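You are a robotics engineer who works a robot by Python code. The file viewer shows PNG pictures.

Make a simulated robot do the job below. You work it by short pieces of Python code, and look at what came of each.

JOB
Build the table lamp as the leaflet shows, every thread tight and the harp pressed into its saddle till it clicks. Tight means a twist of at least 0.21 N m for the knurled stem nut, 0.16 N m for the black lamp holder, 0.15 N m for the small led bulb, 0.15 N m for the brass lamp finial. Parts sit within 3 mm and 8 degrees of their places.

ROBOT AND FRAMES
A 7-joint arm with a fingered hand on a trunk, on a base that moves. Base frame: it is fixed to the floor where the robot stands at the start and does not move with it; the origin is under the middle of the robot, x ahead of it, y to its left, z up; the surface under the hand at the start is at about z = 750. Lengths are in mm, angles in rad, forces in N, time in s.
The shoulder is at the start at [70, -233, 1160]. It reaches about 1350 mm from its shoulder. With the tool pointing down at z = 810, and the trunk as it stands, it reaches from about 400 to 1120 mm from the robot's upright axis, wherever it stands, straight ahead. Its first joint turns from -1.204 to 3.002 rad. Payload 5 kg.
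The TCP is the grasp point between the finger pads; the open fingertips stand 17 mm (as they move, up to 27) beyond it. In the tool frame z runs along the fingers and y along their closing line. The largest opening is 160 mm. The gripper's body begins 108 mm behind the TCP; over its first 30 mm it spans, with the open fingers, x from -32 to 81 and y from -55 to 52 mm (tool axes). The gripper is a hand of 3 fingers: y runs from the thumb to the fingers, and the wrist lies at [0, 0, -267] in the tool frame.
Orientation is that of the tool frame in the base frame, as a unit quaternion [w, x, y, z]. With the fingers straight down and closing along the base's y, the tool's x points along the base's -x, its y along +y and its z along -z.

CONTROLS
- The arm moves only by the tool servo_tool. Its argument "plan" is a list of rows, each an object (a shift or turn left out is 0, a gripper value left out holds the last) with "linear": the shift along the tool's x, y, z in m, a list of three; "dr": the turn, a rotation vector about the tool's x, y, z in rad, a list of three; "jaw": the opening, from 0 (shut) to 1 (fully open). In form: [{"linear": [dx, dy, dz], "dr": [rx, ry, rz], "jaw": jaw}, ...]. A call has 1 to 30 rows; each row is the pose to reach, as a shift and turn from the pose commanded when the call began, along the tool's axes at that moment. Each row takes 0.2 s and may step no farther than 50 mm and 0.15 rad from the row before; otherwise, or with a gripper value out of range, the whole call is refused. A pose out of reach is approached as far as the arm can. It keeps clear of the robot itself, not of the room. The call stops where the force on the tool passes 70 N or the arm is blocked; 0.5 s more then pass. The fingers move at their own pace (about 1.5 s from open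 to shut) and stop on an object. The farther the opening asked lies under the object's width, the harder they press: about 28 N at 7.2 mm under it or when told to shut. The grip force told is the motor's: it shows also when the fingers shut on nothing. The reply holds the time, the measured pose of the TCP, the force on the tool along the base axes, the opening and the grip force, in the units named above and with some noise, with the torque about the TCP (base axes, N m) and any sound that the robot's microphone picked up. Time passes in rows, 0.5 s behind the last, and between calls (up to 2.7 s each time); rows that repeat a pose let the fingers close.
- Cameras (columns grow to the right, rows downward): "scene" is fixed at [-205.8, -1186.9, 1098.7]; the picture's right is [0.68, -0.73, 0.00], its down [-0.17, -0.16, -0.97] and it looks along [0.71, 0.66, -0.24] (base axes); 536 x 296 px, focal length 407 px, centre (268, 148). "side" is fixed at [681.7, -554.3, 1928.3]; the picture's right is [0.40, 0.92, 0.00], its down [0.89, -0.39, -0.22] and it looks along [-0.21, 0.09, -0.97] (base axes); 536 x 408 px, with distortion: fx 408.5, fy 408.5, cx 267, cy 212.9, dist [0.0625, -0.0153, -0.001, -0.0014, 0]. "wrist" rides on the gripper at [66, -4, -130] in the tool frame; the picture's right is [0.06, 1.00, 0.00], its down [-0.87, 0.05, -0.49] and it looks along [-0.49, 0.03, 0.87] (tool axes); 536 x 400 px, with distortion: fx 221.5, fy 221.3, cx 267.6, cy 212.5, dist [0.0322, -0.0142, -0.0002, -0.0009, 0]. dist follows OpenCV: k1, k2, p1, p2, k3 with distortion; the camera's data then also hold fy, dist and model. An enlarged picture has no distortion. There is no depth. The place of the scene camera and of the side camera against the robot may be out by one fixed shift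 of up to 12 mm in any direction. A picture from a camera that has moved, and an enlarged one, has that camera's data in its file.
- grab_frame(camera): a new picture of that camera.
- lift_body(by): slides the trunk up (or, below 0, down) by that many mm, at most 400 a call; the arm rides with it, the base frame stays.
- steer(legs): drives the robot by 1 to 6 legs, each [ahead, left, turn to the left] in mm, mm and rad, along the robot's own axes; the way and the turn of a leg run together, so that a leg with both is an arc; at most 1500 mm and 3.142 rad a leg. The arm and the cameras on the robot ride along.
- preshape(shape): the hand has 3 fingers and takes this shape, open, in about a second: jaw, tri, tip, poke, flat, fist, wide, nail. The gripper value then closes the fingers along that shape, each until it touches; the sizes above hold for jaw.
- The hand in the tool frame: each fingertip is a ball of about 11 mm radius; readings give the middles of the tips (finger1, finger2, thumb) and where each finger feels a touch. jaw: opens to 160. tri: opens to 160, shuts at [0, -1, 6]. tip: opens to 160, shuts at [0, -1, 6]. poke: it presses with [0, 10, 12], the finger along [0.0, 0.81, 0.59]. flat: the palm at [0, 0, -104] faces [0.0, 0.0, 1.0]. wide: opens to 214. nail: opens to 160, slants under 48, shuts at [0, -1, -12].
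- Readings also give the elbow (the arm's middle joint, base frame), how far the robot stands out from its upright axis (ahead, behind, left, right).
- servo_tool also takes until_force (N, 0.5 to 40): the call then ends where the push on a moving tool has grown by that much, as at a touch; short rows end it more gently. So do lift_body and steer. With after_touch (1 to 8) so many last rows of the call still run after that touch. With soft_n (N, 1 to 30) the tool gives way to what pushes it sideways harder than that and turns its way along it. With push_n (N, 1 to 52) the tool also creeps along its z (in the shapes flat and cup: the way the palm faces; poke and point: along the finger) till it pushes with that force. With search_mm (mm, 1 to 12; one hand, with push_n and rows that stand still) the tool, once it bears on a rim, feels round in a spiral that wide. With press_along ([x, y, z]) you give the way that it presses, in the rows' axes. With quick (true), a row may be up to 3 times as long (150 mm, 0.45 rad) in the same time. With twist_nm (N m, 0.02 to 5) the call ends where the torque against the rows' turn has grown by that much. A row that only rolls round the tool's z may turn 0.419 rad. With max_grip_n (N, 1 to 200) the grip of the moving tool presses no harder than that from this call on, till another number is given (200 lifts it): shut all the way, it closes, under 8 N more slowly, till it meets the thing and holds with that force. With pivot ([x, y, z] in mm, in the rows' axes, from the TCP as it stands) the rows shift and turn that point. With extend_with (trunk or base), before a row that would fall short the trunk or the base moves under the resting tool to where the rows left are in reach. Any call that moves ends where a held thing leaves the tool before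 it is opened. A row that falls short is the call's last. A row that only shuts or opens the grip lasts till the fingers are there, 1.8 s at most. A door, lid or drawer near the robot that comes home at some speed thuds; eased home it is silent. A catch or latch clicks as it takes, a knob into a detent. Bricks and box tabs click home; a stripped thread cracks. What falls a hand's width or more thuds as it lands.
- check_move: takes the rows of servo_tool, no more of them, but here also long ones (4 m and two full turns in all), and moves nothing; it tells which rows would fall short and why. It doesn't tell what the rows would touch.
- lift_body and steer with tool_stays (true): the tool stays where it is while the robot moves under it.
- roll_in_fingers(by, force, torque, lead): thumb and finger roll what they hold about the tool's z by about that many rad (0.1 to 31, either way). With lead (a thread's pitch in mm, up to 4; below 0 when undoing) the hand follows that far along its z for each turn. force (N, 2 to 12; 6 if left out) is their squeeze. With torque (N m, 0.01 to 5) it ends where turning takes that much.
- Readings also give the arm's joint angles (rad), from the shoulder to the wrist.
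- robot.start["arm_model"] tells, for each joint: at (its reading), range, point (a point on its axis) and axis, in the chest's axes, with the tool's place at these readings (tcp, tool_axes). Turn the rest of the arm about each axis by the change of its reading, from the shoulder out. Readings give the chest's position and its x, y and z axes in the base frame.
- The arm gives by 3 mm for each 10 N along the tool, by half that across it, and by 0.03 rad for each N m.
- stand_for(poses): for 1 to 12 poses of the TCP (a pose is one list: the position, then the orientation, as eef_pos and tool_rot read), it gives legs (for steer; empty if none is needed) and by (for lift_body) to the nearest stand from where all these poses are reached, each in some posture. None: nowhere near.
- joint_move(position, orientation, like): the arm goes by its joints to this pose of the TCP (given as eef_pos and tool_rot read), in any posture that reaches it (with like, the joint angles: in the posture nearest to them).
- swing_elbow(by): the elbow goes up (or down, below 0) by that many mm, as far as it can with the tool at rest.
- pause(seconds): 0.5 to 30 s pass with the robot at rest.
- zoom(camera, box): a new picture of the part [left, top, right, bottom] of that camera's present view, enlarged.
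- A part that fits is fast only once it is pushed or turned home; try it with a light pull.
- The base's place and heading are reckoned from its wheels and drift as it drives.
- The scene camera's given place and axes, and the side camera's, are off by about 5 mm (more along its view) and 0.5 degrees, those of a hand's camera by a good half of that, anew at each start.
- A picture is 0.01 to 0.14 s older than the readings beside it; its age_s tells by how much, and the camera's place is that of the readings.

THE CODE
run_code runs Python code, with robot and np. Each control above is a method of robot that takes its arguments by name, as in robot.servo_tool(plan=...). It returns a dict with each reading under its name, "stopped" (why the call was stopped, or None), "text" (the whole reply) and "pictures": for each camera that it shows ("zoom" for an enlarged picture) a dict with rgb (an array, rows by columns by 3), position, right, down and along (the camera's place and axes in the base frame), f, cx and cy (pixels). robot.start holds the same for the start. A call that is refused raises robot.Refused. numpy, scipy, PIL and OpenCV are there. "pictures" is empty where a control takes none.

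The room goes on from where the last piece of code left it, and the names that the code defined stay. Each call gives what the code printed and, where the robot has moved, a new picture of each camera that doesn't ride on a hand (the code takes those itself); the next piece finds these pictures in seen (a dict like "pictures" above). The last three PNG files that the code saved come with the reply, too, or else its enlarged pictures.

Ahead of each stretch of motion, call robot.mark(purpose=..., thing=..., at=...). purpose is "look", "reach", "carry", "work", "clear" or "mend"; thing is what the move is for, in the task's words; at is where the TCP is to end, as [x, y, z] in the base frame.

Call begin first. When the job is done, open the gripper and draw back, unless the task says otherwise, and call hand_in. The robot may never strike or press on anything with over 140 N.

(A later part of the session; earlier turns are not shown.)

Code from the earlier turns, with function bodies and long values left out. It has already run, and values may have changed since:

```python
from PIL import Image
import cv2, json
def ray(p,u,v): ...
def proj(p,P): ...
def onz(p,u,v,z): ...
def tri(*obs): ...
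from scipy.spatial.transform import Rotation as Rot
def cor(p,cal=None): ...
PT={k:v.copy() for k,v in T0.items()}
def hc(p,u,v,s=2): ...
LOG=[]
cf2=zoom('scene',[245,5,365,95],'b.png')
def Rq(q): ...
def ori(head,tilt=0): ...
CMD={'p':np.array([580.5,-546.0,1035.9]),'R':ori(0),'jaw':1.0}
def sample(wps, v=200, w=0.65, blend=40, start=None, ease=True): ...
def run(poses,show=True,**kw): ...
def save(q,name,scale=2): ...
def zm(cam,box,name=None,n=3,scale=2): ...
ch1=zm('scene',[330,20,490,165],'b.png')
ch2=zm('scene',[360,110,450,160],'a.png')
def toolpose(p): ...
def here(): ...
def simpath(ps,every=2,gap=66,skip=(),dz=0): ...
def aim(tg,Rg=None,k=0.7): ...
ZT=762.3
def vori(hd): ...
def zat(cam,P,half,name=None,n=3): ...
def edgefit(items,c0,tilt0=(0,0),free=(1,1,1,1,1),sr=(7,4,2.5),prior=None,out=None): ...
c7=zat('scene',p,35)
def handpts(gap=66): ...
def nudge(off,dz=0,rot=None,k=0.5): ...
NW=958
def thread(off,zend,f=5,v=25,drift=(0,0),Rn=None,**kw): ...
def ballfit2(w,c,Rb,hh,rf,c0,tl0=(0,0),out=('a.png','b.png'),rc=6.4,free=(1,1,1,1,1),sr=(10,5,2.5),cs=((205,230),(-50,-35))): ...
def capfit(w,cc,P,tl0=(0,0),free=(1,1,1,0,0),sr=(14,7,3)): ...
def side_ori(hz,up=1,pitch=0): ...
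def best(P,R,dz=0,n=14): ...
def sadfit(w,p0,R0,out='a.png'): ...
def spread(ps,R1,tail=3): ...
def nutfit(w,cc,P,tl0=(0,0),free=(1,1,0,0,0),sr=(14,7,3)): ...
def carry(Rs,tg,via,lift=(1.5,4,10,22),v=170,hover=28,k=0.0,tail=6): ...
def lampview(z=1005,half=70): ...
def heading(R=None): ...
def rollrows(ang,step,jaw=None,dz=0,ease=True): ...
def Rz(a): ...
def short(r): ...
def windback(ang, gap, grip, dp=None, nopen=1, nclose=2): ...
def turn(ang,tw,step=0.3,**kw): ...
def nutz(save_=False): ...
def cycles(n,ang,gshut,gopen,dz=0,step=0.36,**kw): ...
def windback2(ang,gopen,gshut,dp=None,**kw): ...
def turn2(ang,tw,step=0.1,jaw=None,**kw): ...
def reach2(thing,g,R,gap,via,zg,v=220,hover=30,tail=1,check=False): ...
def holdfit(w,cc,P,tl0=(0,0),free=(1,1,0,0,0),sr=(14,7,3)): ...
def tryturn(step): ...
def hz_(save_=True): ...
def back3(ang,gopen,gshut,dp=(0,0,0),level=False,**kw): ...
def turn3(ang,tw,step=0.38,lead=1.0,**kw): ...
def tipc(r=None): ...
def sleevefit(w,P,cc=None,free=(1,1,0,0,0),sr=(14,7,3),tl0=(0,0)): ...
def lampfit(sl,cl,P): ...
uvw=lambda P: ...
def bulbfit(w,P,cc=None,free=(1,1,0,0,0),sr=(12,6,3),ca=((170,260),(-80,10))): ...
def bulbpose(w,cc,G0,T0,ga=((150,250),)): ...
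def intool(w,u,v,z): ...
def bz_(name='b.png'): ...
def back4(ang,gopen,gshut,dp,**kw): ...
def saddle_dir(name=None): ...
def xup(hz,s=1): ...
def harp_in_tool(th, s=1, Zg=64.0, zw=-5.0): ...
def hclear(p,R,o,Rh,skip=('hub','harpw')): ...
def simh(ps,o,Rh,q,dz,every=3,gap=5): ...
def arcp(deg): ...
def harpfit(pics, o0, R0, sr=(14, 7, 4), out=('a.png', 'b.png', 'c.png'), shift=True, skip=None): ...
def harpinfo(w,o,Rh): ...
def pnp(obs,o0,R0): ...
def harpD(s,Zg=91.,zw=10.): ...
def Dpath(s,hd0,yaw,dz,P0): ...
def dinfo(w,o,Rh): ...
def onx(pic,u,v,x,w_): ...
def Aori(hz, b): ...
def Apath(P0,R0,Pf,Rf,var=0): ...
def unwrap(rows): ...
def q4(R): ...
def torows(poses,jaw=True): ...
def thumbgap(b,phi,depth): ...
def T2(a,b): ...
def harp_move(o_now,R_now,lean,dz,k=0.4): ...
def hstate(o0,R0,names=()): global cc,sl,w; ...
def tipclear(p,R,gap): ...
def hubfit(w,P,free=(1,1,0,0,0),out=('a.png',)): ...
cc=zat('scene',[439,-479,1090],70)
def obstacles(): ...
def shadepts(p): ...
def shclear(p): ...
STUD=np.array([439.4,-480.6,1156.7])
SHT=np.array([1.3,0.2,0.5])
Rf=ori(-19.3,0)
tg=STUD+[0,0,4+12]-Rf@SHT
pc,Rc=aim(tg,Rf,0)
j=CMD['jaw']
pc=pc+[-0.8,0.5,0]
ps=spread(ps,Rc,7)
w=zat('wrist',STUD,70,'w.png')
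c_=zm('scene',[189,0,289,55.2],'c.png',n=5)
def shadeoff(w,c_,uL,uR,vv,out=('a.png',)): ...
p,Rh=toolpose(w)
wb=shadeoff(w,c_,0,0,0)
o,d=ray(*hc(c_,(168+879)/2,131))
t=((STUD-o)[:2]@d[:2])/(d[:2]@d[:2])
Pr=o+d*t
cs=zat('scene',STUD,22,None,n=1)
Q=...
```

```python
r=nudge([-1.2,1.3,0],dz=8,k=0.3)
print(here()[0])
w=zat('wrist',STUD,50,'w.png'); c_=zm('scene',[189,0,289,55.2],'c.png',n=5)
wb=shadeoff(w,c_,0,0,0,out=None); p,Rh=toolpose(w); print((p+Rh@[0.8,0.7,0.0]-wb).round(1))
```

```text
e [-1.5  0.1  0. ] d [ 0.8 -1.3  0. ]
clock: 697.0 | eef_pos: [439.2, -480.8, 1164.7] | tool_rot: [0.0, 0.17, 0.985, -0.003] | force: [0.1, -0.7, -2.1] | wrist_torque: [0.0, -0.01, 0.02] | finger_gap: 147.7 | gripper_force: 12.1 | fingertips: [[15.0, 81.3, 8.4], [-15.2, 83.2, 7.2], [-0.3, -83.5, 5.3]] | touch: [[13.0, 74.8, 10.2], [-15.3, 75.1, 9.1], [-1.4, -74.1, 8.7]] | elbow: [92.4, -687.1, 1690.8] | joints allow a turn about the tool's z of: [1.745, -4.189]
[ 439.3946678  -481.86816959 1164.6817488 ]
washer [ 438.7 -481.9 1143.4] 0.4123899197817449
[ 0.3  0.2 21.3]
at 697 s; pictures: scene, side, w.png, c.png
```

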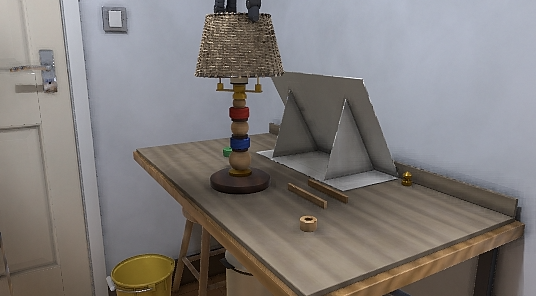

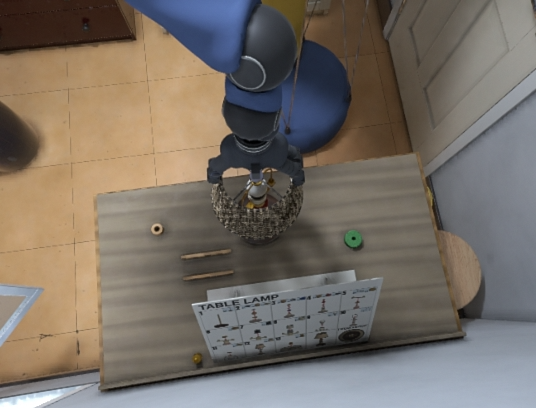

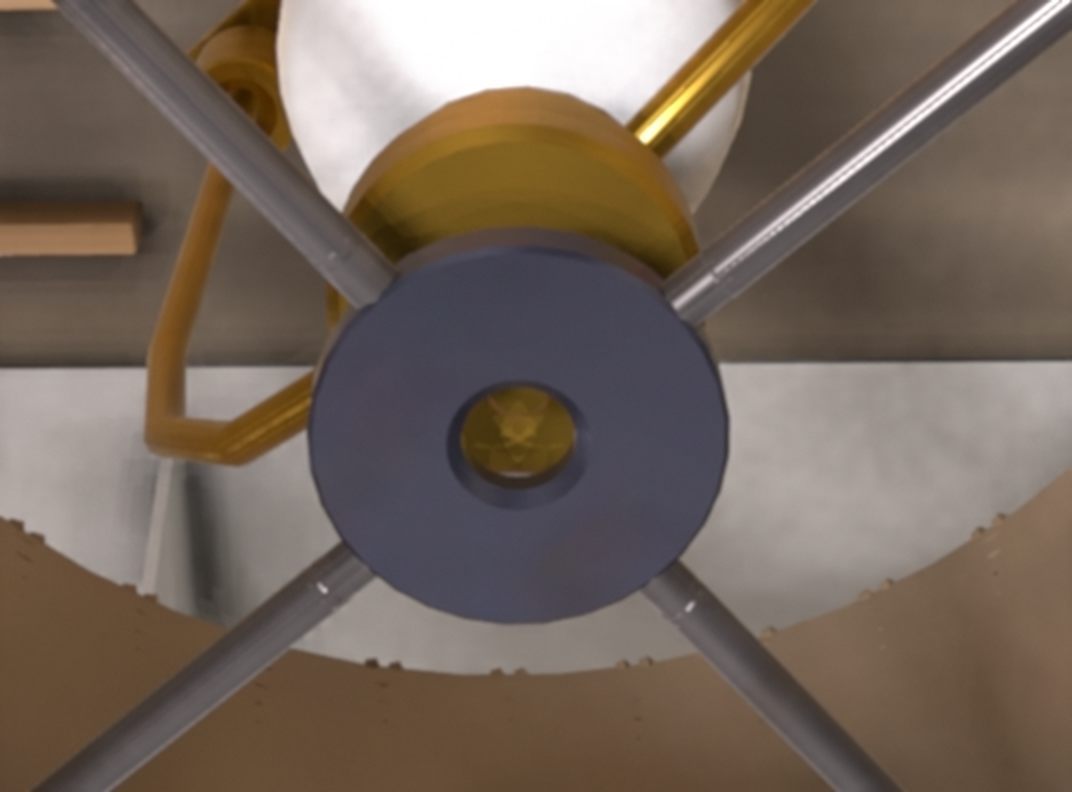

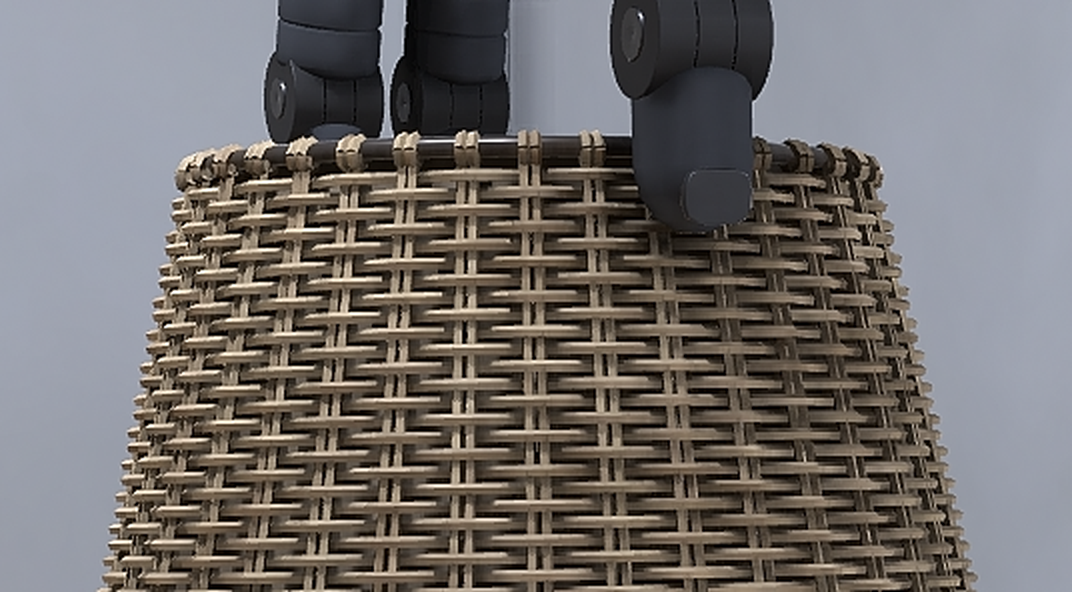

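```python
p0=CMD['p'].copy(); R0=CMD['R']; j=CMD['jaw']
d=np.array([0.1,-0.1,0])
ps=[(p0+d+[0,0,-z],R0,j) for z in (2.5,5,7.5,10.5,13.5,16,17.5,18.5,19.3)]
r=run(ps,until_force=2.5)
print(here()[0])
w=zat('wrist',STUD-[0,0,10],50,'w.png'); c_=zm('scene',[179,0,299,100],'c.png',n=4)
```

```text
clock: 699.2 | eef_pos: [437.9, -480.9, 1148.6] | tool_rot: [0.001, 0.17, 0.985, -0.002] | force: [-0.4, 0.1, -0.4] | wrist_torque: [0.04, 0.0, -0.01] | finger_gap: 147.7 | gripper_force: 12.1 | fingertips: [[15.0, 81.3, 8.4], [-15.2, 83.2, 7.2], [-0.3, -83.5, 5.3]] | touch: [[12.9, 74.4, 9.9], [-13.9, 73.7, 8.8], [-1.1, -74.2, 8.7]] | elbow: [100.9, -688.3, 1684.3] | joints allow a turn about the tool's z of: [1.745, -4.189] | stopped in row 8: the force on the tool changed by as much as was asked; the commanded pose now lies on the row's line, as far along as the tool got
[ 439.51033782 -480.94348717 1148.8602088 ]
at 699 s; pictures: scene, side, w.png, c.png
```

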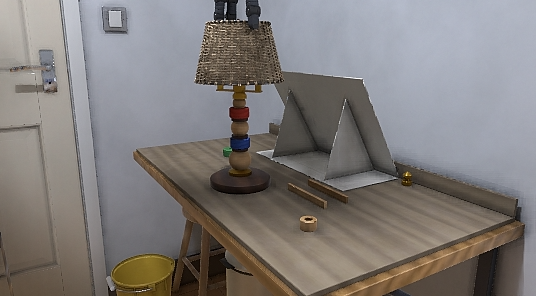

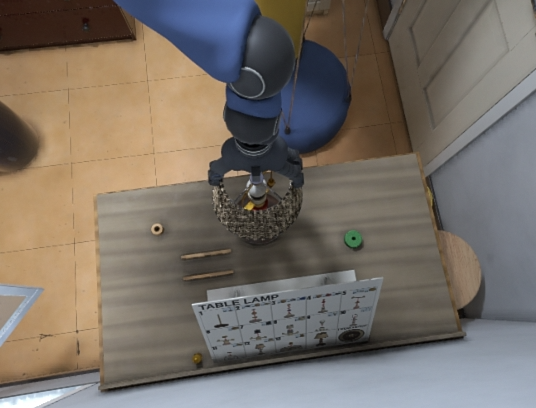

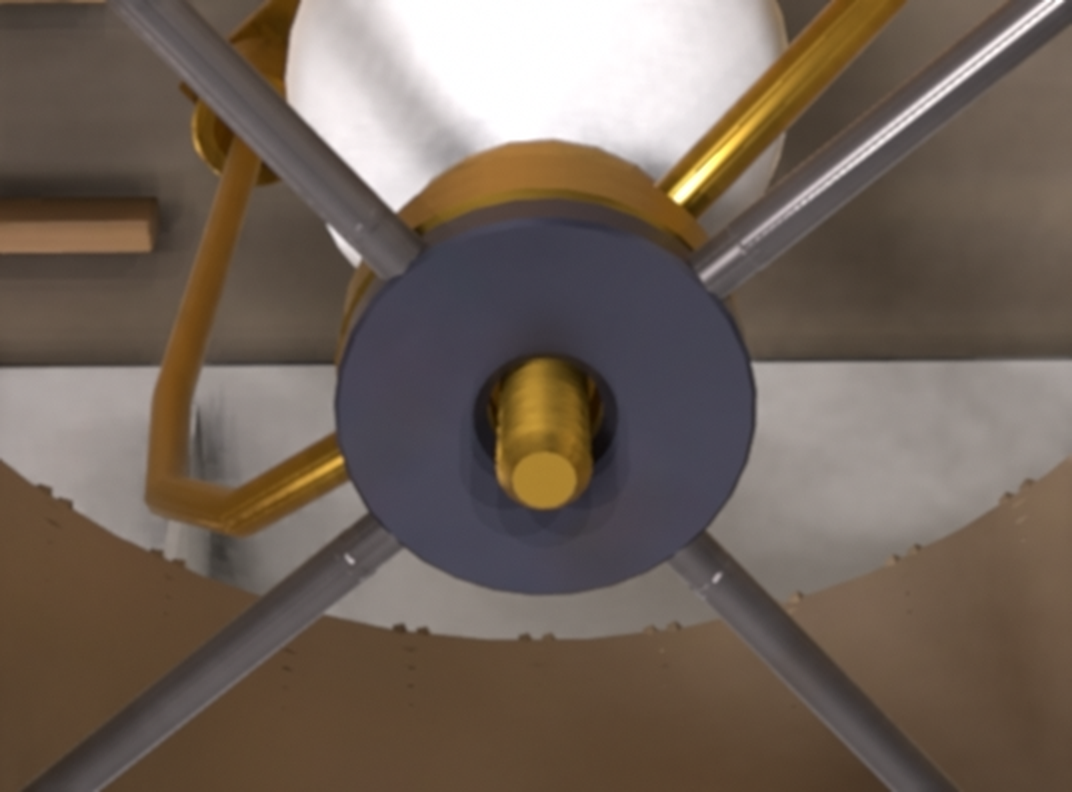

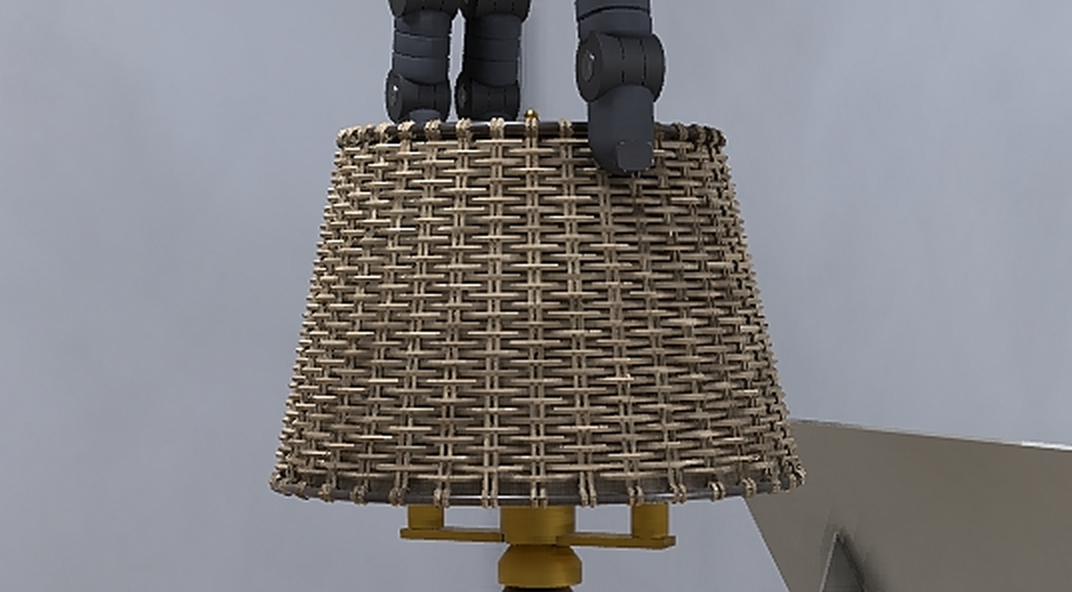

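```python
FN=np.array([725.5,-780.6,798.]); print(PT.get('finial'))
f1=zat('scene',FN-[0,0,18],20,'a.png',n=6); f2=zat('side',FN-[0,0,18],22,'b.png',n=6)
for L in LOG:
    if L.get('clock') and 330<L['clock']<520 and abs(L['wrist_torque'][2])>0.1: print(L['clock'],L['eef_pos'],L['wrist_torque'],L['finger_gap'],L['gripper_force'],L['shape'],L.get('touch'),L['stopped'] and L['stopped'][:50])
```

```text
[ 725.47681853 -780.59361665  797.89169088]
421.0 [446.1, -484.2, 997.6] [-0.06, 0.06, 0.14] 18.9 23.1 nail [[8.7, 12.9, -3.4], [-9.3, 12.4, -3.7], [0.1, -14.9, -12.6]] None
429.0 [446.8, -485.4, 996.9] [-0.1, 0.13, 0.25] 17.2 20.5 nail [[10.3, 10.8, -2.9], [-8.9, 11.4, -2.9], [1.5, -14.5, -11.3]] None
441.7 [444.2, -484.1, 998.7] [-0.01, -0.01, 0.35] 18.7 27.9 nail [[9.5, 10.3, -4.3], [-8.4, 16.6, -3.3], [1.4, -10.8, -7.3]] None
498.6 [441.7, -482.0, 1026.4] [0.09, -0.12, -0.14] 24.8 14.2 nail [[10.8, 17.0, -6.9], [-9.2, 12.3, -6.2], [0.8, -15.5, -13.1]] stopped in row 12: the torque grew by the amount a
505.4 [439.0, -481.3, 1025.4] [-0.04, -0.04, -0.11] 25.5 12.2 nail [[9.5, 16.6, -7.6], [-8.9, 16.0, -4.5], [-0.4, -16.3, -14.5]] stopped in row 3: the torque grew by the amount as
510.3 [439.4, -481.4, 1025.6] [0.01, 0.02, 0.18] 25.6 14.1 nail [[9.0, 15.2, -4.5], [-10.1, 17.0, -6.0], [-1.3, -15.2, -13.2]] None
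at 699 s; pictures: a.png, b.png
```

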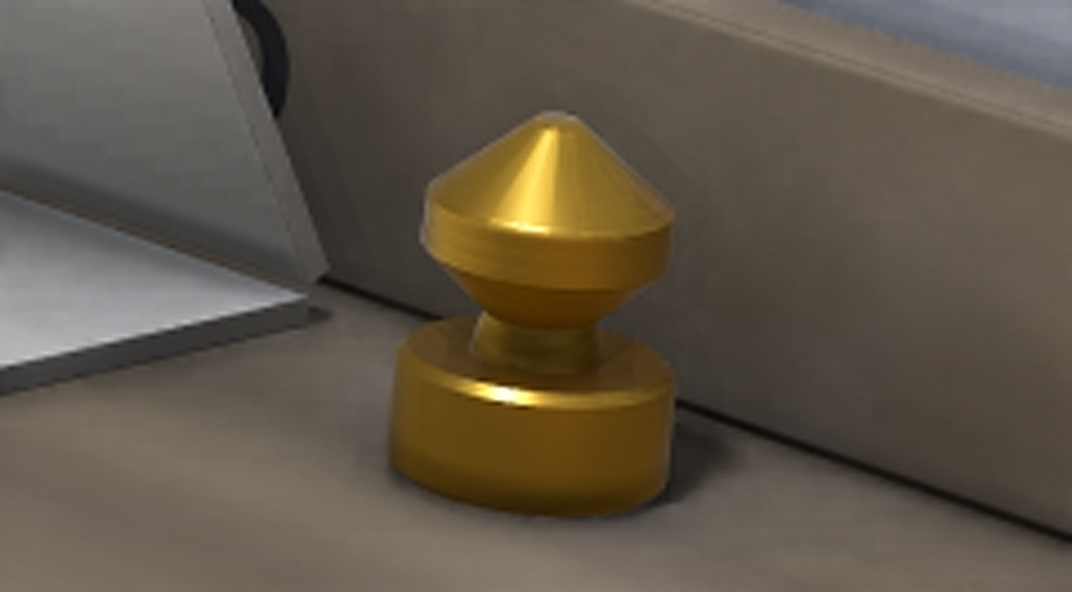

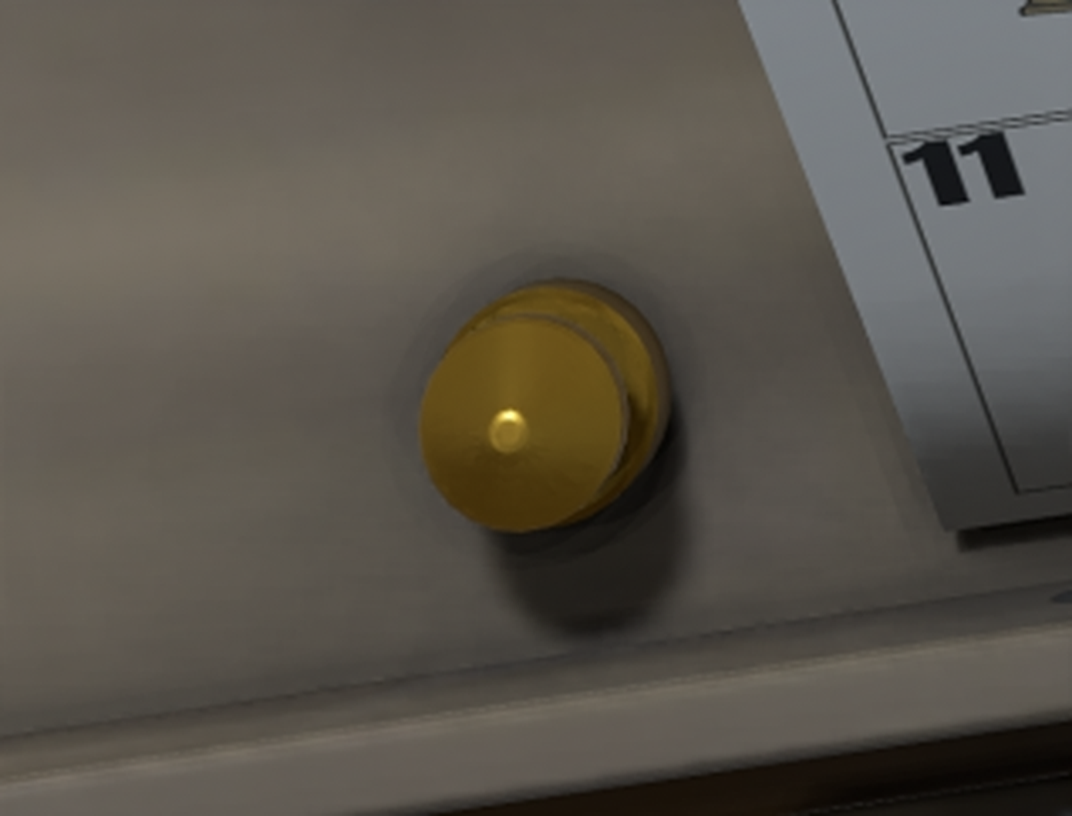

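```python
T,e=tri(hc(f1,557,116),hc(f2,509,431)); print(T,e)
def prof(u,v):
    o,d=ray(*hc(f1,u,v)); t=((T-o)[:2]@d[:2])/(d[:2]@d[:2]); P=o+d*t; return round(float(np.linalg.norm((P-T)[:2])),1),round(float(P[2]-ZT),1)
for nm,uv in dict(tipL=(538,118),tipR=(577,120),bandtopL=(428,190),bandtopR=(675,208),bandbotL=(421,238),bandbotR=(669,256),neckL=(483,312),neckR=(600,322),baseTopL=(396,360),baseTopR=(678,385),baseBotL=(387,455),baseBotR=(669,480)).items(): print(nm,prof(*uv))
print(ZT,NW,T@[0.964,-0.265,0],T@[0.265,0.964,0])
for uv in[(948,532),(740,0)]: pass
P1=tri(hc(f1,318,281),hc(f2,948,532)); print('leaflet lower corner',P1, P1[0]@[0.964,-0.265,0],P1[0]@[0.265,0.964,0])
for uv in[(0,735),(1000,585)]: Q=onz(*hc(f2,*uv),ZT); print('rail foot n',Q@[0.964,-0.265,0])
for uv in[(330,283),(1070,540)]: Q=onz(*hc(f1,*uv),ZT); print('rail foot n',Q@[0.964,-0.265,0])
for L in LOG:
    if L.get('clock') and 205<L['clock']<218: print(L['clock'],L['eef_pos'],L['tool_rot'],L['force'],L['finger_gap'],L['joint angles'],L['chest position'])
```

```text
[ 725.60092229 -780.70435117  797.47179089] [np.float64(0.1447668790572922), np.float64(0.1447668790571073)]
tipL (1.5, 34.8)
tipR (1.9, 35.0)
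bandtopL (10.5, 26.8)
bandtopR (11.2, 27.6)
bandbotL (10.8, 22.1)
bandbotR (11.0, 22.9)
neckL (4.7, 15.6)
neckR (5.6, 15.8)
baseTopL (12.0, 10.0)
baseTopR (12.9, 10.6)
baseBotL (12.0, 0.7)
baseBotR (12.9, 1.3)
762.3 958 906.3659421486466 -560.314750124478
leaflet lower corner (array([ 755.44817064, -745.80713771,  766.48178146]), [np.float64(0.38568237868399574), np.float64(0.38568237868380956)]) 925.8909279852409 -518.7643155320469
rail foot n 933.1051359161686
rail foot n 932.8645638789816
rail foot n 936.38046061763
rail foot n 936.0605778778164
207.8 [675.1, -951.5, 789.9] [0.026, 0.072, 0.997, 0.007] [0.2, 0.0, -0.2] 43.3 [-0.703, 1.915, -0.374, 0.77, -0.709, 0.923, 0.311] [-195.4, -44.4, 1157.5]
209.6 [682.8, -952.0, 764.0] [0.027, 0.071, 0.997, 0.007] [-0.8, 0.4, 0.1] 43.3 [-0.827, 1.906, -0.297, 0.731, -0.644, 0.939, 0.361] [-195.7, -44.4, 1157.5]
210.7 [682.8, -950.5, 766.7] [0.027, 0.071, 0.997, 0.007] [-1.7, 1.2, 1.0] 28.4 [-0.815, 1.906, -0.304, 0.738, -0.651, 0.934, 0.356] [-195.8, -44.3, 1157.5]
211.8 [679.4, -950.5, 767.1] [0.027, 0.071, 0.997, 0.007] [-2.4, 0.7, -0.2] 23.1 [-0.796, 1.904, -0.312, 0.75, -0.66, 0.923, 0.351] [-195.9, -44.3, 1157.5]
213.5 [684.6, -949.6, 764.6] [0.027, 0.07, 0.997, 0.007] [-0.2, 0.1, 0.6] 41.4 [-0.826, 1.908, -0.293, 0.738, -0.644, 0.934, 0.363] [-195.7, -44.4, 1157.5]
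215.2 [682.7, -949.8, 765.2] [0.027, 0.071, 0.997, 0.006] [-1.2, -0.7, 0.8] 26.9 [-0.815, 1.906, -0.298, 0.744, -0.649, 0.929, 0.36] [-193.6, -43.8, 1157.0]
216.7 [667.4, -943.4, 792.7] [0.028, 0.071, 0.997, 0.006] [0.0, 0.1, -1.0] 26.2 [-0.602, 1.913, -0.419, 0.831, -0.745, 0.869, 0.293] [-193.7, -43.9, 1157.0]
at 699 s; pictures: none, as the robot has not moved
```

```python
FN=T.copy()
O=obstacles()
for k,(Q,r_) in O.items(): print(k,len(Q),r_,(Q@np.array([[0.964,-0.265,0],[0.265,0.964,0],[0,0,1]]).T).min(0).round(0),(Q@np.array([[0.964,-0.265,0],[0.265,0.964,0],[0,0,1]]).T).max(0).round(0))
seen_=set()
for L in LOG:
    key=(L.get('shape'),int(L['finger_gap']//15))
    if L.get('shape')!='nail' and key not in seen_: seen_.add(key); print(L['clock'],L['shape'],L['finger_gap'],L['eef_pos'],L['fingertips'])
for L in LOG:
    if 'roll' in L['text']: print(L['clock'],[l for l in L['text'].split('\n') if 'roll' in l],L['finger_gap'])
pics=[(k,v) for k,v in globals().items() if isinstance(v,dict) and 'rgb' in v]
print([k for k,v in pics])
```

```text
leaflet 600 3 [ 775. -519.  764.] [ 908.  -97. 1026.]
strut0.2 20 3 [ 734. -444.  765.] [ 801. -443.  974.]
strut0.8 20 3 [ 735. -176.  765.] [ 802. -175.  973.]
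finial 32 1 [ 894. -573.  780.] [ 919. -548.  798.]
green 32 1 [ 625. -114.  774.] [672. -66. 786.]
stem 192 3 [ 484. -411.  790.] [ 615. -280. 1045.]
rail 100 3 [ 937. -805.  807.] [942. 155. 807.]
harpw 69 3 [ 519. -382.  999.] [ 582. -309. 1157.]
shade 200 3 [697. -80. 765.] [903. 126. 895.]
wrail 180 4.5 [ 634. -575.  767.] [ 698. -439.  773.]
sock 2 8 [ 519. -382. 1003.] [ 582. -310. 1003.]
globe 1 22.6 [ 550. -346. 1084.] [ 550. -346. 1084.]
stand 1 17 [ 542. -639.  772.] [ 542. -639.  772.]
window 40 20 [  655. -1070.   551.] [  655. -1070.  1551.]
10.3 jaw 159.1 [611.8, -822.6, 898.2] [[15.0, 89.4, 6.5], [-15.1, 89.8, 5.9], [0.0, -90.7, 4.9]]
13.2 jaw 65.7 [671.4, -828.9, 817.7] [[15.5, 43.3, 5.5], [-14.1, 42.9, 6.2], [0.6, -45.1, 4.7]]
17.6 jaw 42.0 [672.1, -832.3, 785.1] [[14.9, 33.9, 5.9], [-14.3, 31.7, 6.0], [0.6, -30.0, 3.6]]
25.8 jaw 50.8 [668.6, -832.2, 780.1] [[14.4, 35.6, 5.5], [-14.5, 34.8, 6.0], [-0.1, -34.8, 3.0]]
67.5 jaw 29.4 [669.7, -829.4, 793.1] [[15.6, 24.7, 5.9], [-15.3, 26.1, 6.9], [0.1, -24.1, 2.8]]
627.6 jaw 8.3 [544.8, -893.1, 780.3] [[14.6, 12.2, 4.4], [-15.3, 11.5, 5.0], [0.2, -10.4, 3.3]]
663.4 jaw 97.2 [435.8, -482.5, 1186.6] [[15.1, 59.0, 6.7], [-15.1, 58.8, 7.1], [0.1, -60.8, 5.3]]
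334.0 ['fingers rolled: 1.204'] 26.0
['z1', 'z2', 'z3', 'S0', 'C0', 'zz', 'w', 'za', 'zb', 'ca', 'cb', 'cc', 'w1', 'w2', 'w3', 'cf', 'cs', 'cs2', 'zl', 'cl', 'cfo', 'cf2', 'zf2', 'zr', 'w1n', 'w2n', 'w3n', 'po', 'sc', 'W2', 'w4', 'ch1', 'zs1', 'ch2', 'zh2', 'w5', 'qb', 'W3', 'w6', 'c6', 'W4', 'w7', 'c7', 'c8', 'c9', 'w8', 'W5', 'z6', 'w1_', 'c1_', 'cs_', 'z1_', 'w2_', 'c2_', 'zsh', 'csh', 'c2', 'qs', 'qc', 'w0', 'wS0', 'q1', 'wA', 'qs2', 'qh', 'zs', 's_', 'sa', 'wl', 'sb_', 'cb1', 'cb2', 'hs', 'hs2', 'hc1', 'hc2', 'sw_', 'ww', 'sc_', 'ZBT', 'sk', 'sk2', 's2', 'wf', 'sh_s', 'sh_c', 'wst', 'cst', 'c_', 's1', 's3', 'f1', 'f2']
at 699 s; pictures: none, as the robot has not moved
```

```python
nv=np.array([0.964,-0.265,0]); lv=np.array([0.265,0.964,0])
def cornerclear(Wp,rad):
    n=Wp@nv; l=Wp@lv; z=Wp[:,2]
    wall=(958-n-rad).min()
    dn=np.maximum(934-n,0); dz=np.maximum(z-807.5,0); rail=(np.hypot(dn,dz)-rad).min()
    # leaflet: slab from (926,766) to (776,1026), l>-519
    e=np.array([-150.,260.]); Ln=np.linalg.norm(e); e/=Ln; s=np.clip((n-926)*e[0]+(z-766)*e[1],0,Ln)
    dpl=np.maximum(np.hypot(n-926-s*e[0],z-766-s*e[1])-2.5,0); dl=np.maximum(-519.5-l,0); leaf=(np.hypot(dpl,dl)-rad).min()
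    return wall,rail,leaf,(z-rad-ZT).min()
def Rlean(hd,tn,tl):
    # lean the wrist toward -n by tn and toward -l by tl degrees
    up=np.array([0,0,1.])-np.tan(np.radians(tn))*nv-np.tan(np.radians(tl))*lv; up/=np.linalg.norm(up); v=np.cross([0,0,1.],up); s=np.linalg.norm(v)
    return (Rot.from_rotvec(v/s*np.arcsin(s)).as_matrix() if s>1e-9 else np.eye(3))@ori(hd,0)
def search(hp,ctool,tmax,top=6):
    res=[]
    for hd in range(-180,180,4):
        for tn in range(-4,tmax+1,2):
            for tl in range(-4,tmax+1,2):
                if np.hypot(tn,tl)>tmax: continue
                R=Rlean(hd,tn,tl); p=np.r_[FN[:2],ZT+17.5]-R@ctool
                m=np.array([99.]*4)
                for up in(0,20): m=np.minimum(m,cornerclear(hp[:,:3]@R.T+p-R[:,2]*up,hp[:,3]))
                res.append((round(m[:3].min(),1),hd,tn,tl,m.round(1)))
    res.sort(key=lambda a:-a[0]); return res[:top]
hp=handpts(26)
for tmax in(6,12,20,30,40):
    print(tmax)
    for a in search(hp,np.array([0,2.5,-12.3]),tmax,3): print('  ',a)
```

```text
6
   (np.float64(-12.4), -12, 6, 0, array([ 13.8,   3. , -12.4,   4.5]))
   (np.float64(-12.4), 4, -4, 2, array([ -6.8,  -9.4, -12.4,   3.2]))
   (np.float64(-12.5), -164, 6, 0, array([ -7.2, -12.5, -12.5,   3.2]))
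12
   (np.float64(-7.7), 140, 12, 0, array([-3.6, -7.7, -6.5,  1.5]))
   (np.float64(-8.1), 140, 10, 0, array([-8.1, -8. , -6.7,  2.3]))
   (np.float64(-8.2), 140, 10, -2, array([-8.1, -8.2, -7.3,  2.7]))
20
   (np.float64(-5.3), 144, 14, 14, array([-1.8, -2.6, -5.3, -7.7]))
   (np.float64(-5.7), 140, 16, 12, array([ 4.2, -5.7, -3.1, -7.7]))
   (np.float64(-5.7), 140, 18, 8, array([ 9.4, -5.7, -4.2, -6.5]))
30
   (np.float64(-2.1), -24, 28, 6, array([22.6, -1.4, -2.1, -2. ]))
   (np.float64(-2.2), 144, 16, 24, array([  0.3,  -1.2,  -2.2, -14.6]))
   (np.float64(-2.4), -24, 28, 4, array([22.2, -1.8, -2.4, -0.4]))
40
   (np.float64(1.3), 144, 20, 34, array([  4.8,   2.8,   1.3, -21.5]))
   (np.float64(1.0), -8, 0, 40, array([  1.7,   4.6,   1. , -28.2]))
   (np.float64(0.9), 140, 24, 32, array([ 14.7,   0.9,   2.8, -21.8]))
at 699 s; pictures: none, as the robot has not moved
```

```python
sc_p=[(k,v) for k,v in pics if np.linalg.norm(v['position']-[-205.8,-1186.9,1098.7])<30]
tiles=[]
for k,v in sc_p:
    im=cv2.resize(v['rgb'],(268,148),interpolation=cv2.INTER_AREA).copy(); cv2.putText(im,k,(3,14),0,0.55,(255,255,0),2); tiles.append(im)
while len(tiles)%5: tiles.append(np.zeros_like(tiles[0]))
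Image.fromarray(np.concatenate([np.concatenate(tiles[i:i+5],1) for i in range(0,len(tiles),5)],0)).save('a.png')
```

```text
at 699 s; pictures: a.png
```

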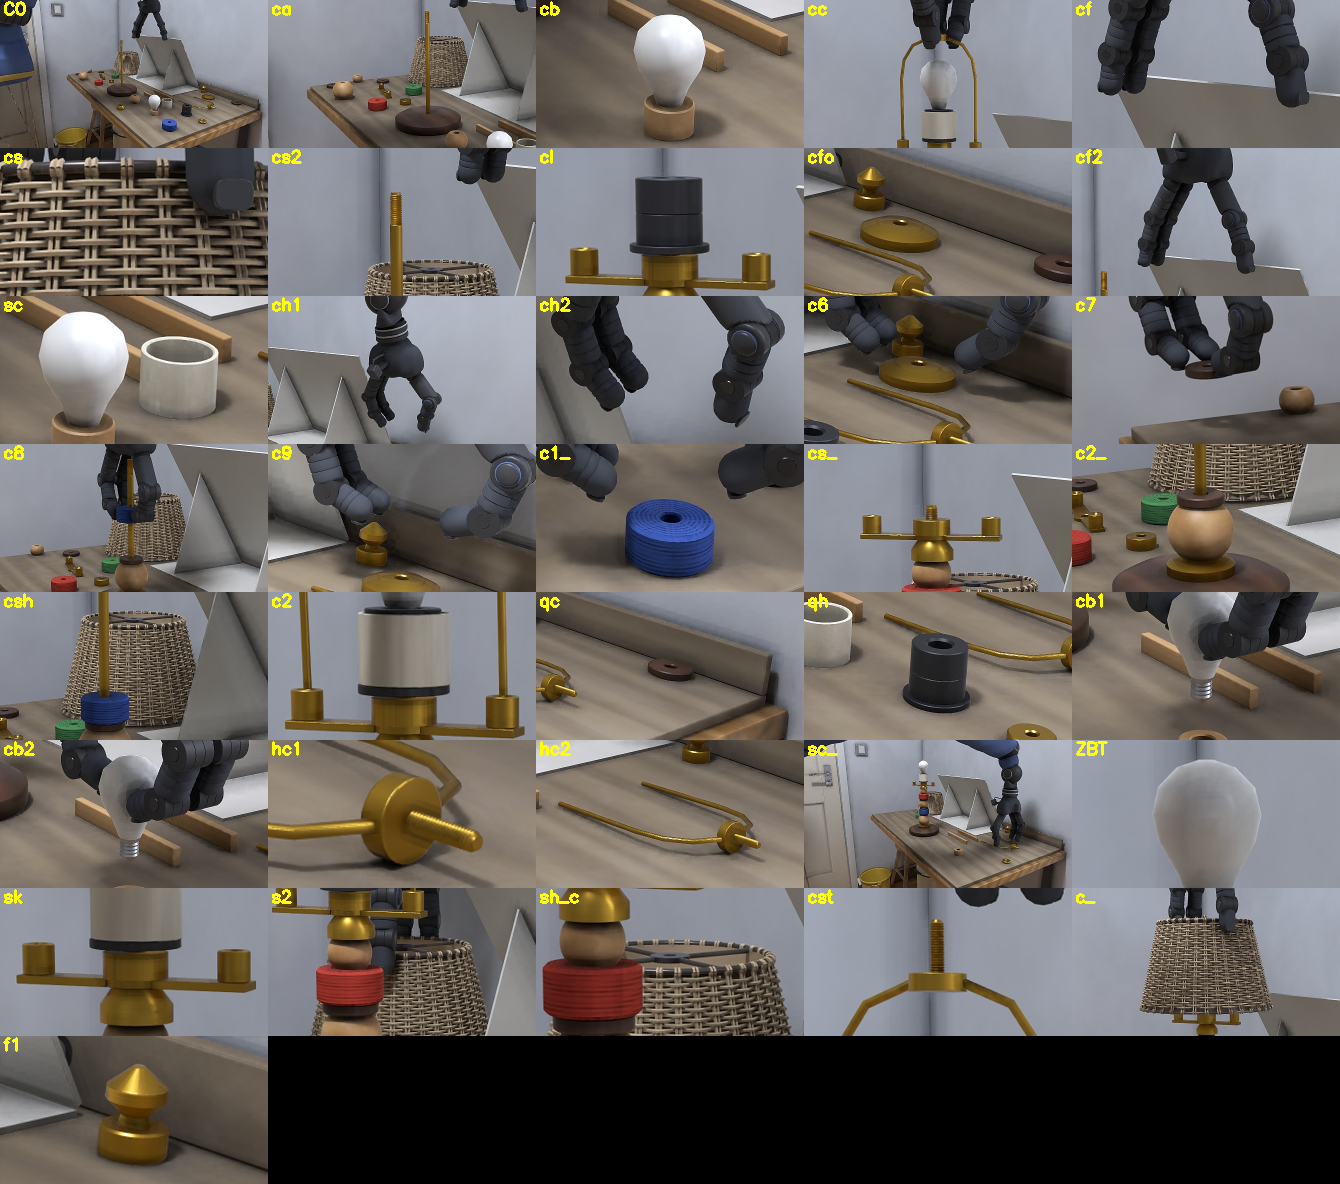

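```python
save(ch1,'a.png',2); save(cf2,'b.png',2); save(cc,'c.png',2)
for L in LOG[:6]: print(L['clock'],L['eef_pos'],L['tool_rot'],L['finger_gap'],L['fingertips'])
print(robot.start['eef_pos'],robot.start['tool_rot'])
for L in LOG:
    if 625<L['clock']<664: print(L['clock'],L['eef_pos'],L['tool_rot'],L['finger_gap'],L['fingertips'],L.get('touch'))
```

```text
0.9 [580.6, -546.1, 1035.5] [-0.001, 0.0, 1.0, 0.001] 160.0 [[15.2, 90.1, 6.6], [-14.9, 89.9, 7.0], [-0.1, -92.5, 5.2]]
6.7 [577.6, -548.9, 1036.4] [-0.001, 0.002, 1.0, 0.001] 160.1 [[14.8, 90.6, 5.9], [-15.2, 89.9, 5.7], [-0.1, -92.5, 5.2]]
9.4 [611.8, -821.5, 899.4] [0.172, 0.067, 0.983, -0.015] 71.1 [[14.8, 44.2, 6.0], [-14.7, 44.0, 5.2], [0.0, -44.6, 4.3]]
10.3 [611.8, -822.6, 898.2] [0.173, 0.067, 0.983, -0.011] 159.1 [[15.0, 89.4, 6.5], [-15.1, 89.8, 5.9], [0.0, -90.7, 4.9]]
13.2 [671.4, -828.9, 817.7] [0.24, -0.01, 0.97, 0.047] 65.7 [[15.5, 43.3, 5.5], [-14.1, 42.9, 6.2], [0.6, -45.1, 4.7]]
15.7 [674.5, -837.7, 785.8] [0.234, -0.008, 0.971, 0.046] 65.4 [[15.5, 43.3, 5.5], [-14.1, 42.9, 6.2], [0.6, -45.1, 4.7]]
[580.5, -546.0, 1035.9] [0.0, 0.0, 1.0, 0.0]
625.2 [544.8, -891.0, 782.6] [0.033, 0.992, -0.122, -0.003] 29.2 [[14.8, 23.9, 5.6], [-14.6, 24.7, 6.2], [0.5, -25.5, 3.9]] [None, None, [-2.5, -29.4, 18.8]]
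627.6 [544.8, -893.1, 780.3] [0.033, 0.992, -0.122, -0.003] 8.3 [[14.6, 12.2, 4.4], [-15.3, 11.5, 5.0], [0.2, -10.4, 3.3]] [[13.3, 4.6, 4.8], [-10.8, 4.9, 5.2], [0.5, -1.4, 3.1]]
631.1 [544.8, -893.1, 1031.3] [0.033, 0.992, -0.122, -0.003] 7.7 [[14.6, 12.2, 4.4], [-15.3, 11.5, 5.0], [-0.4, -12.1, 2.7]] [[12.2, 3.6, 5.4], [-11.6, 5.0, 5.8], [-0.1, -2.8, 3.5]]
637.1 [439.2, -626.2, 1190.0] [0.014, -0.043, 0.837, 0.546] 6.9 [[14.6, 12.2, 4.4], [-15.3, 11.5, 5.0], [0.3, -11.5, 3.3]] [[13.4, 4.2, 5.9], [-11.7, 4.9, 4.3], [0.0, -2.6, 4.4]]
641.4 [433.9, -481.1, 1159.0] [0.377, 0.384, 0.575, 0.616] 6.7 [[15.4, 11.1, 4.8], [-15.3, 11.5, 5.0], [0.3, -11.5, 3.3]] [[12.4, 4.1, 4.5], [-9.7, 5.9, 5.3], [0.8, -2.5, 4.1]]
643.1 [428.2, -488.6, 1143.0] [0.384, 0.37, 0.537, 0.654] 6.7 [[15.4, 11.1, 4.8], [-15.3, 11.5, 5.0], [0.3, -11.5, 3.3]] [[12.9, 4.3, 5.5], [-10.5, 4.3, 4.7], [0.5, -2.0, 3.6]]
644.5 [428.6, -485.9, 1139.4] [0.384, 0.37, 0.537, 0.654] 6.7 [[15.4, 11.1, 4.8], [-15.3, 11.5, 5.0], [0.3, -11.5, 3.3]] [[12.9, 4.1, 5.5], [-9.6, 4.4, 5.2], [1.2, -2.5, 4.1]]
646.4 [428.2, -486.8, 1131.7] [0.357, 0.4, 0.585, 0.609] 6.4 [[15.4, 11.1, 4.8], [-15.3, 11.5, 5.0], [0.3, -11.5, 3.3]] [[13.3, 3.3, 6.4], [-11.0, 5.2, 5.9], [0.4, -3.7, 3.4]]
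648.2 [385.2, -506.9, 1138.1] [0.357, 0.402, 0.585, 0.607] 33.3 [[14.3, 27.0, 6.1], [-15.6, 26.7, 5.8], [0.1, -27.0, 4.6]] None
652.2 [438.5, -477.4, 1160.9] [0.0, 0.531, 0.847, -0.003] 33.8 [[14.4, 28.0, 6.0], [-15.6, 26.7, 5.8], [0.1, -27.0, 4.6]] None
653.2 [437.0, -480.1, 1143.1] [0.001, 0.531, 0.847, -0.004] 27.6 [[14.5, 23.4, 5.8], [-14.9, 24.5, 6.9], [0.3, -25.7, 4.7]] None
654.5 [438.4, -480.8, 1140.4] [0.001, 0.531, 0.847, -0.002] 18.5 [[15.0, 16.3, 5.6], [-15.5, 15.7, 4.8], [-0.3, -17.1, 3.3]] [[10.0, 11.2, 5.3], [-8.3, 11.2, 4.8], [0.1, -8.3, 3.1]]
656.6 [437.0, -481.3, 1135.6] [0.002, 0.531, 0.847, -0.002] 18.6 [[14.6, 15.4, 3.4], [-15.5, 14.1, 4.6], [-0.1, -18.0, 3.4]] [[9.6, 9.4, 3.6], [-10.1, 9.0, 4.4], [-0.1, -9.1, 3.2]]
658.3 [436.9, -481.5, 1136.0] [0.001, 0.531, 0.847, -0.002] 18.1 [[14.9, 14.4, 5.1], [-15.5, 14.1, 4.6], [-0.1, -18.0, 3.4]] [[9.9, 10.5, 4.2], [-9.4, 9.9, 3.9], [0.0, -8.9, 3.0]]
659.4 [437.8, -480.7, 1136.5] [0.0, 0.531, 0.847, -0.003] 17.5 [[14.9, 14.4, 5.1], [-14.5, 15.0, 4.7], [-0.1, -18.0, 3.4]] [[9.7, 9.6, 5.3], [-8.8, 10.7, 5.3], [-0.1, -9.7, 3.9]]
660.9 [436.2, -481.1, 1138.5] [0.001, 0.53, 0.848, -0.001] 17.0 [[14.9, 14.4, 5.1], [-15.4, 13.9, 5.7], [-0.1, -18.0, 3.4]] [[10.5, 9.8, 5.2], [-9.1, 9.9, 4.9], [-0.4, -8.7, 2.4]]
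663.4 [435.8, -482.5, 1186.6] [0.001, 0.53, 0.848, -0.002] 97.2 [[15.1, 59.0, 6.7], [-15.1, 58.8, 7.1], [0.1, -60.8, 5.3]] None
at 699 s; pictures: a.png, b.png, c.png
```

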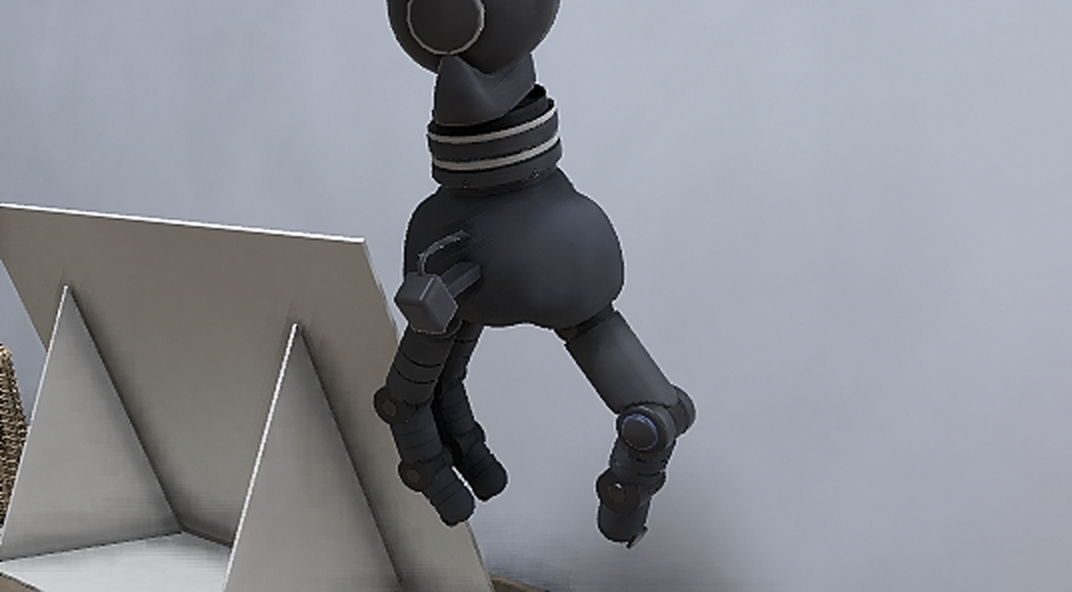

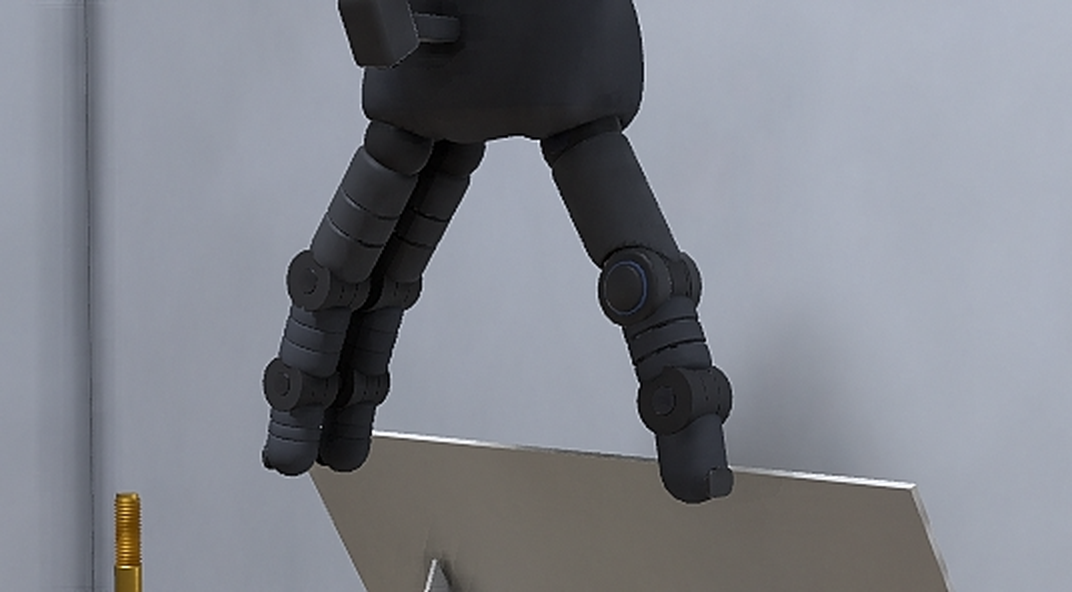

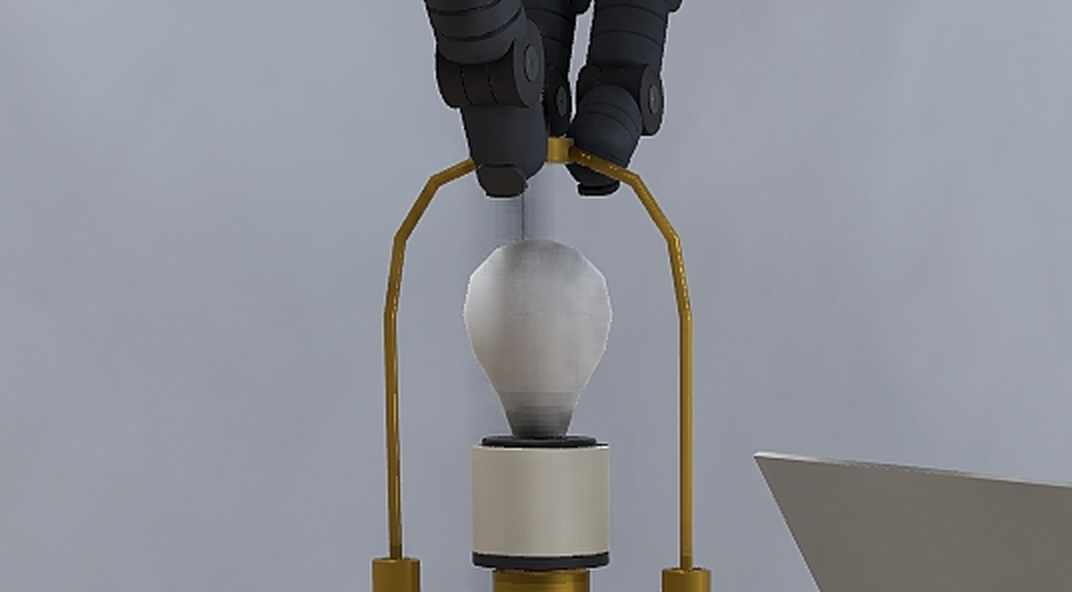

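```python
def onx(pic,u,v,p,R,x):
    o,d=ray(*hc(pic,u,v)); o=R.T@(o-p); d=R.T@d; return (o+d*(x-o[0])/d[0]).round(1)
pA,RA=np.array([580.5,-546,1035.9]),Rq([0,0,1,0])
print('160: f1 PIP',onx(cf2,306,281,pA,RA,28),'DIP',onx(cf2,281,384,pA,RA,27),'tip',onx(cf2,291,452,pA,RA,15),'MCP',onx(cf2,398,143,pA,RA,15))
print('   th PIP',onx(cf2,623,287,pA,RA,18),'DIP',onx(cf2,663,401,pA,RA,14),'tip',onx(cf2,693,474,pA,RA,0),'MCP',onx(cf2,581,140,pA,RA,0))
pB,RB=np.array([611.8,-821.5,899.4]),Rq([0.172,0.067,0.983,-0.015])
print('71: f1 PIP',onx(ch1,386,405,pB,RB,28),'DIP',onx(ch1,410,477,pB,RB,27),'tip',onx(ch1,457,508,pB,RB,15))
print('   th PIP',onx(ch1,638,429,pB,RB,18),'DIP',onx(ch1,615,491,pB,RB,14),'tip',onx(ch1,621,522,pB,RB,0))
save(ch2,'a.png',2); save(c7,'b.png',2)
```

```text
160: f1 PIP [ 28.   74.7 -57.2] DIP [ 27.   88.6 -18.2] tip [15.  94.4  8.7] MCP [  15.    40.4 -107.4]
   th PIP [ 18.  -68.  -56.1] DIP [ 14.  -84.1 -17.5] tip [  0.  -88.3   8.1] MCP [   0.   -33.7 -107. ]
71: f1 PIP [ 28.   70.  -56.7] DIP [ 27.   63.  -13.4] tip [15.  44.7  8.7]
   th PIP [ 18.  -70.9 -60.1] DIP [ 14.  -52.3 -20.5] tip [  0.  -44.3   6.5]
at 699 s; pictures: a.png, b.png
```

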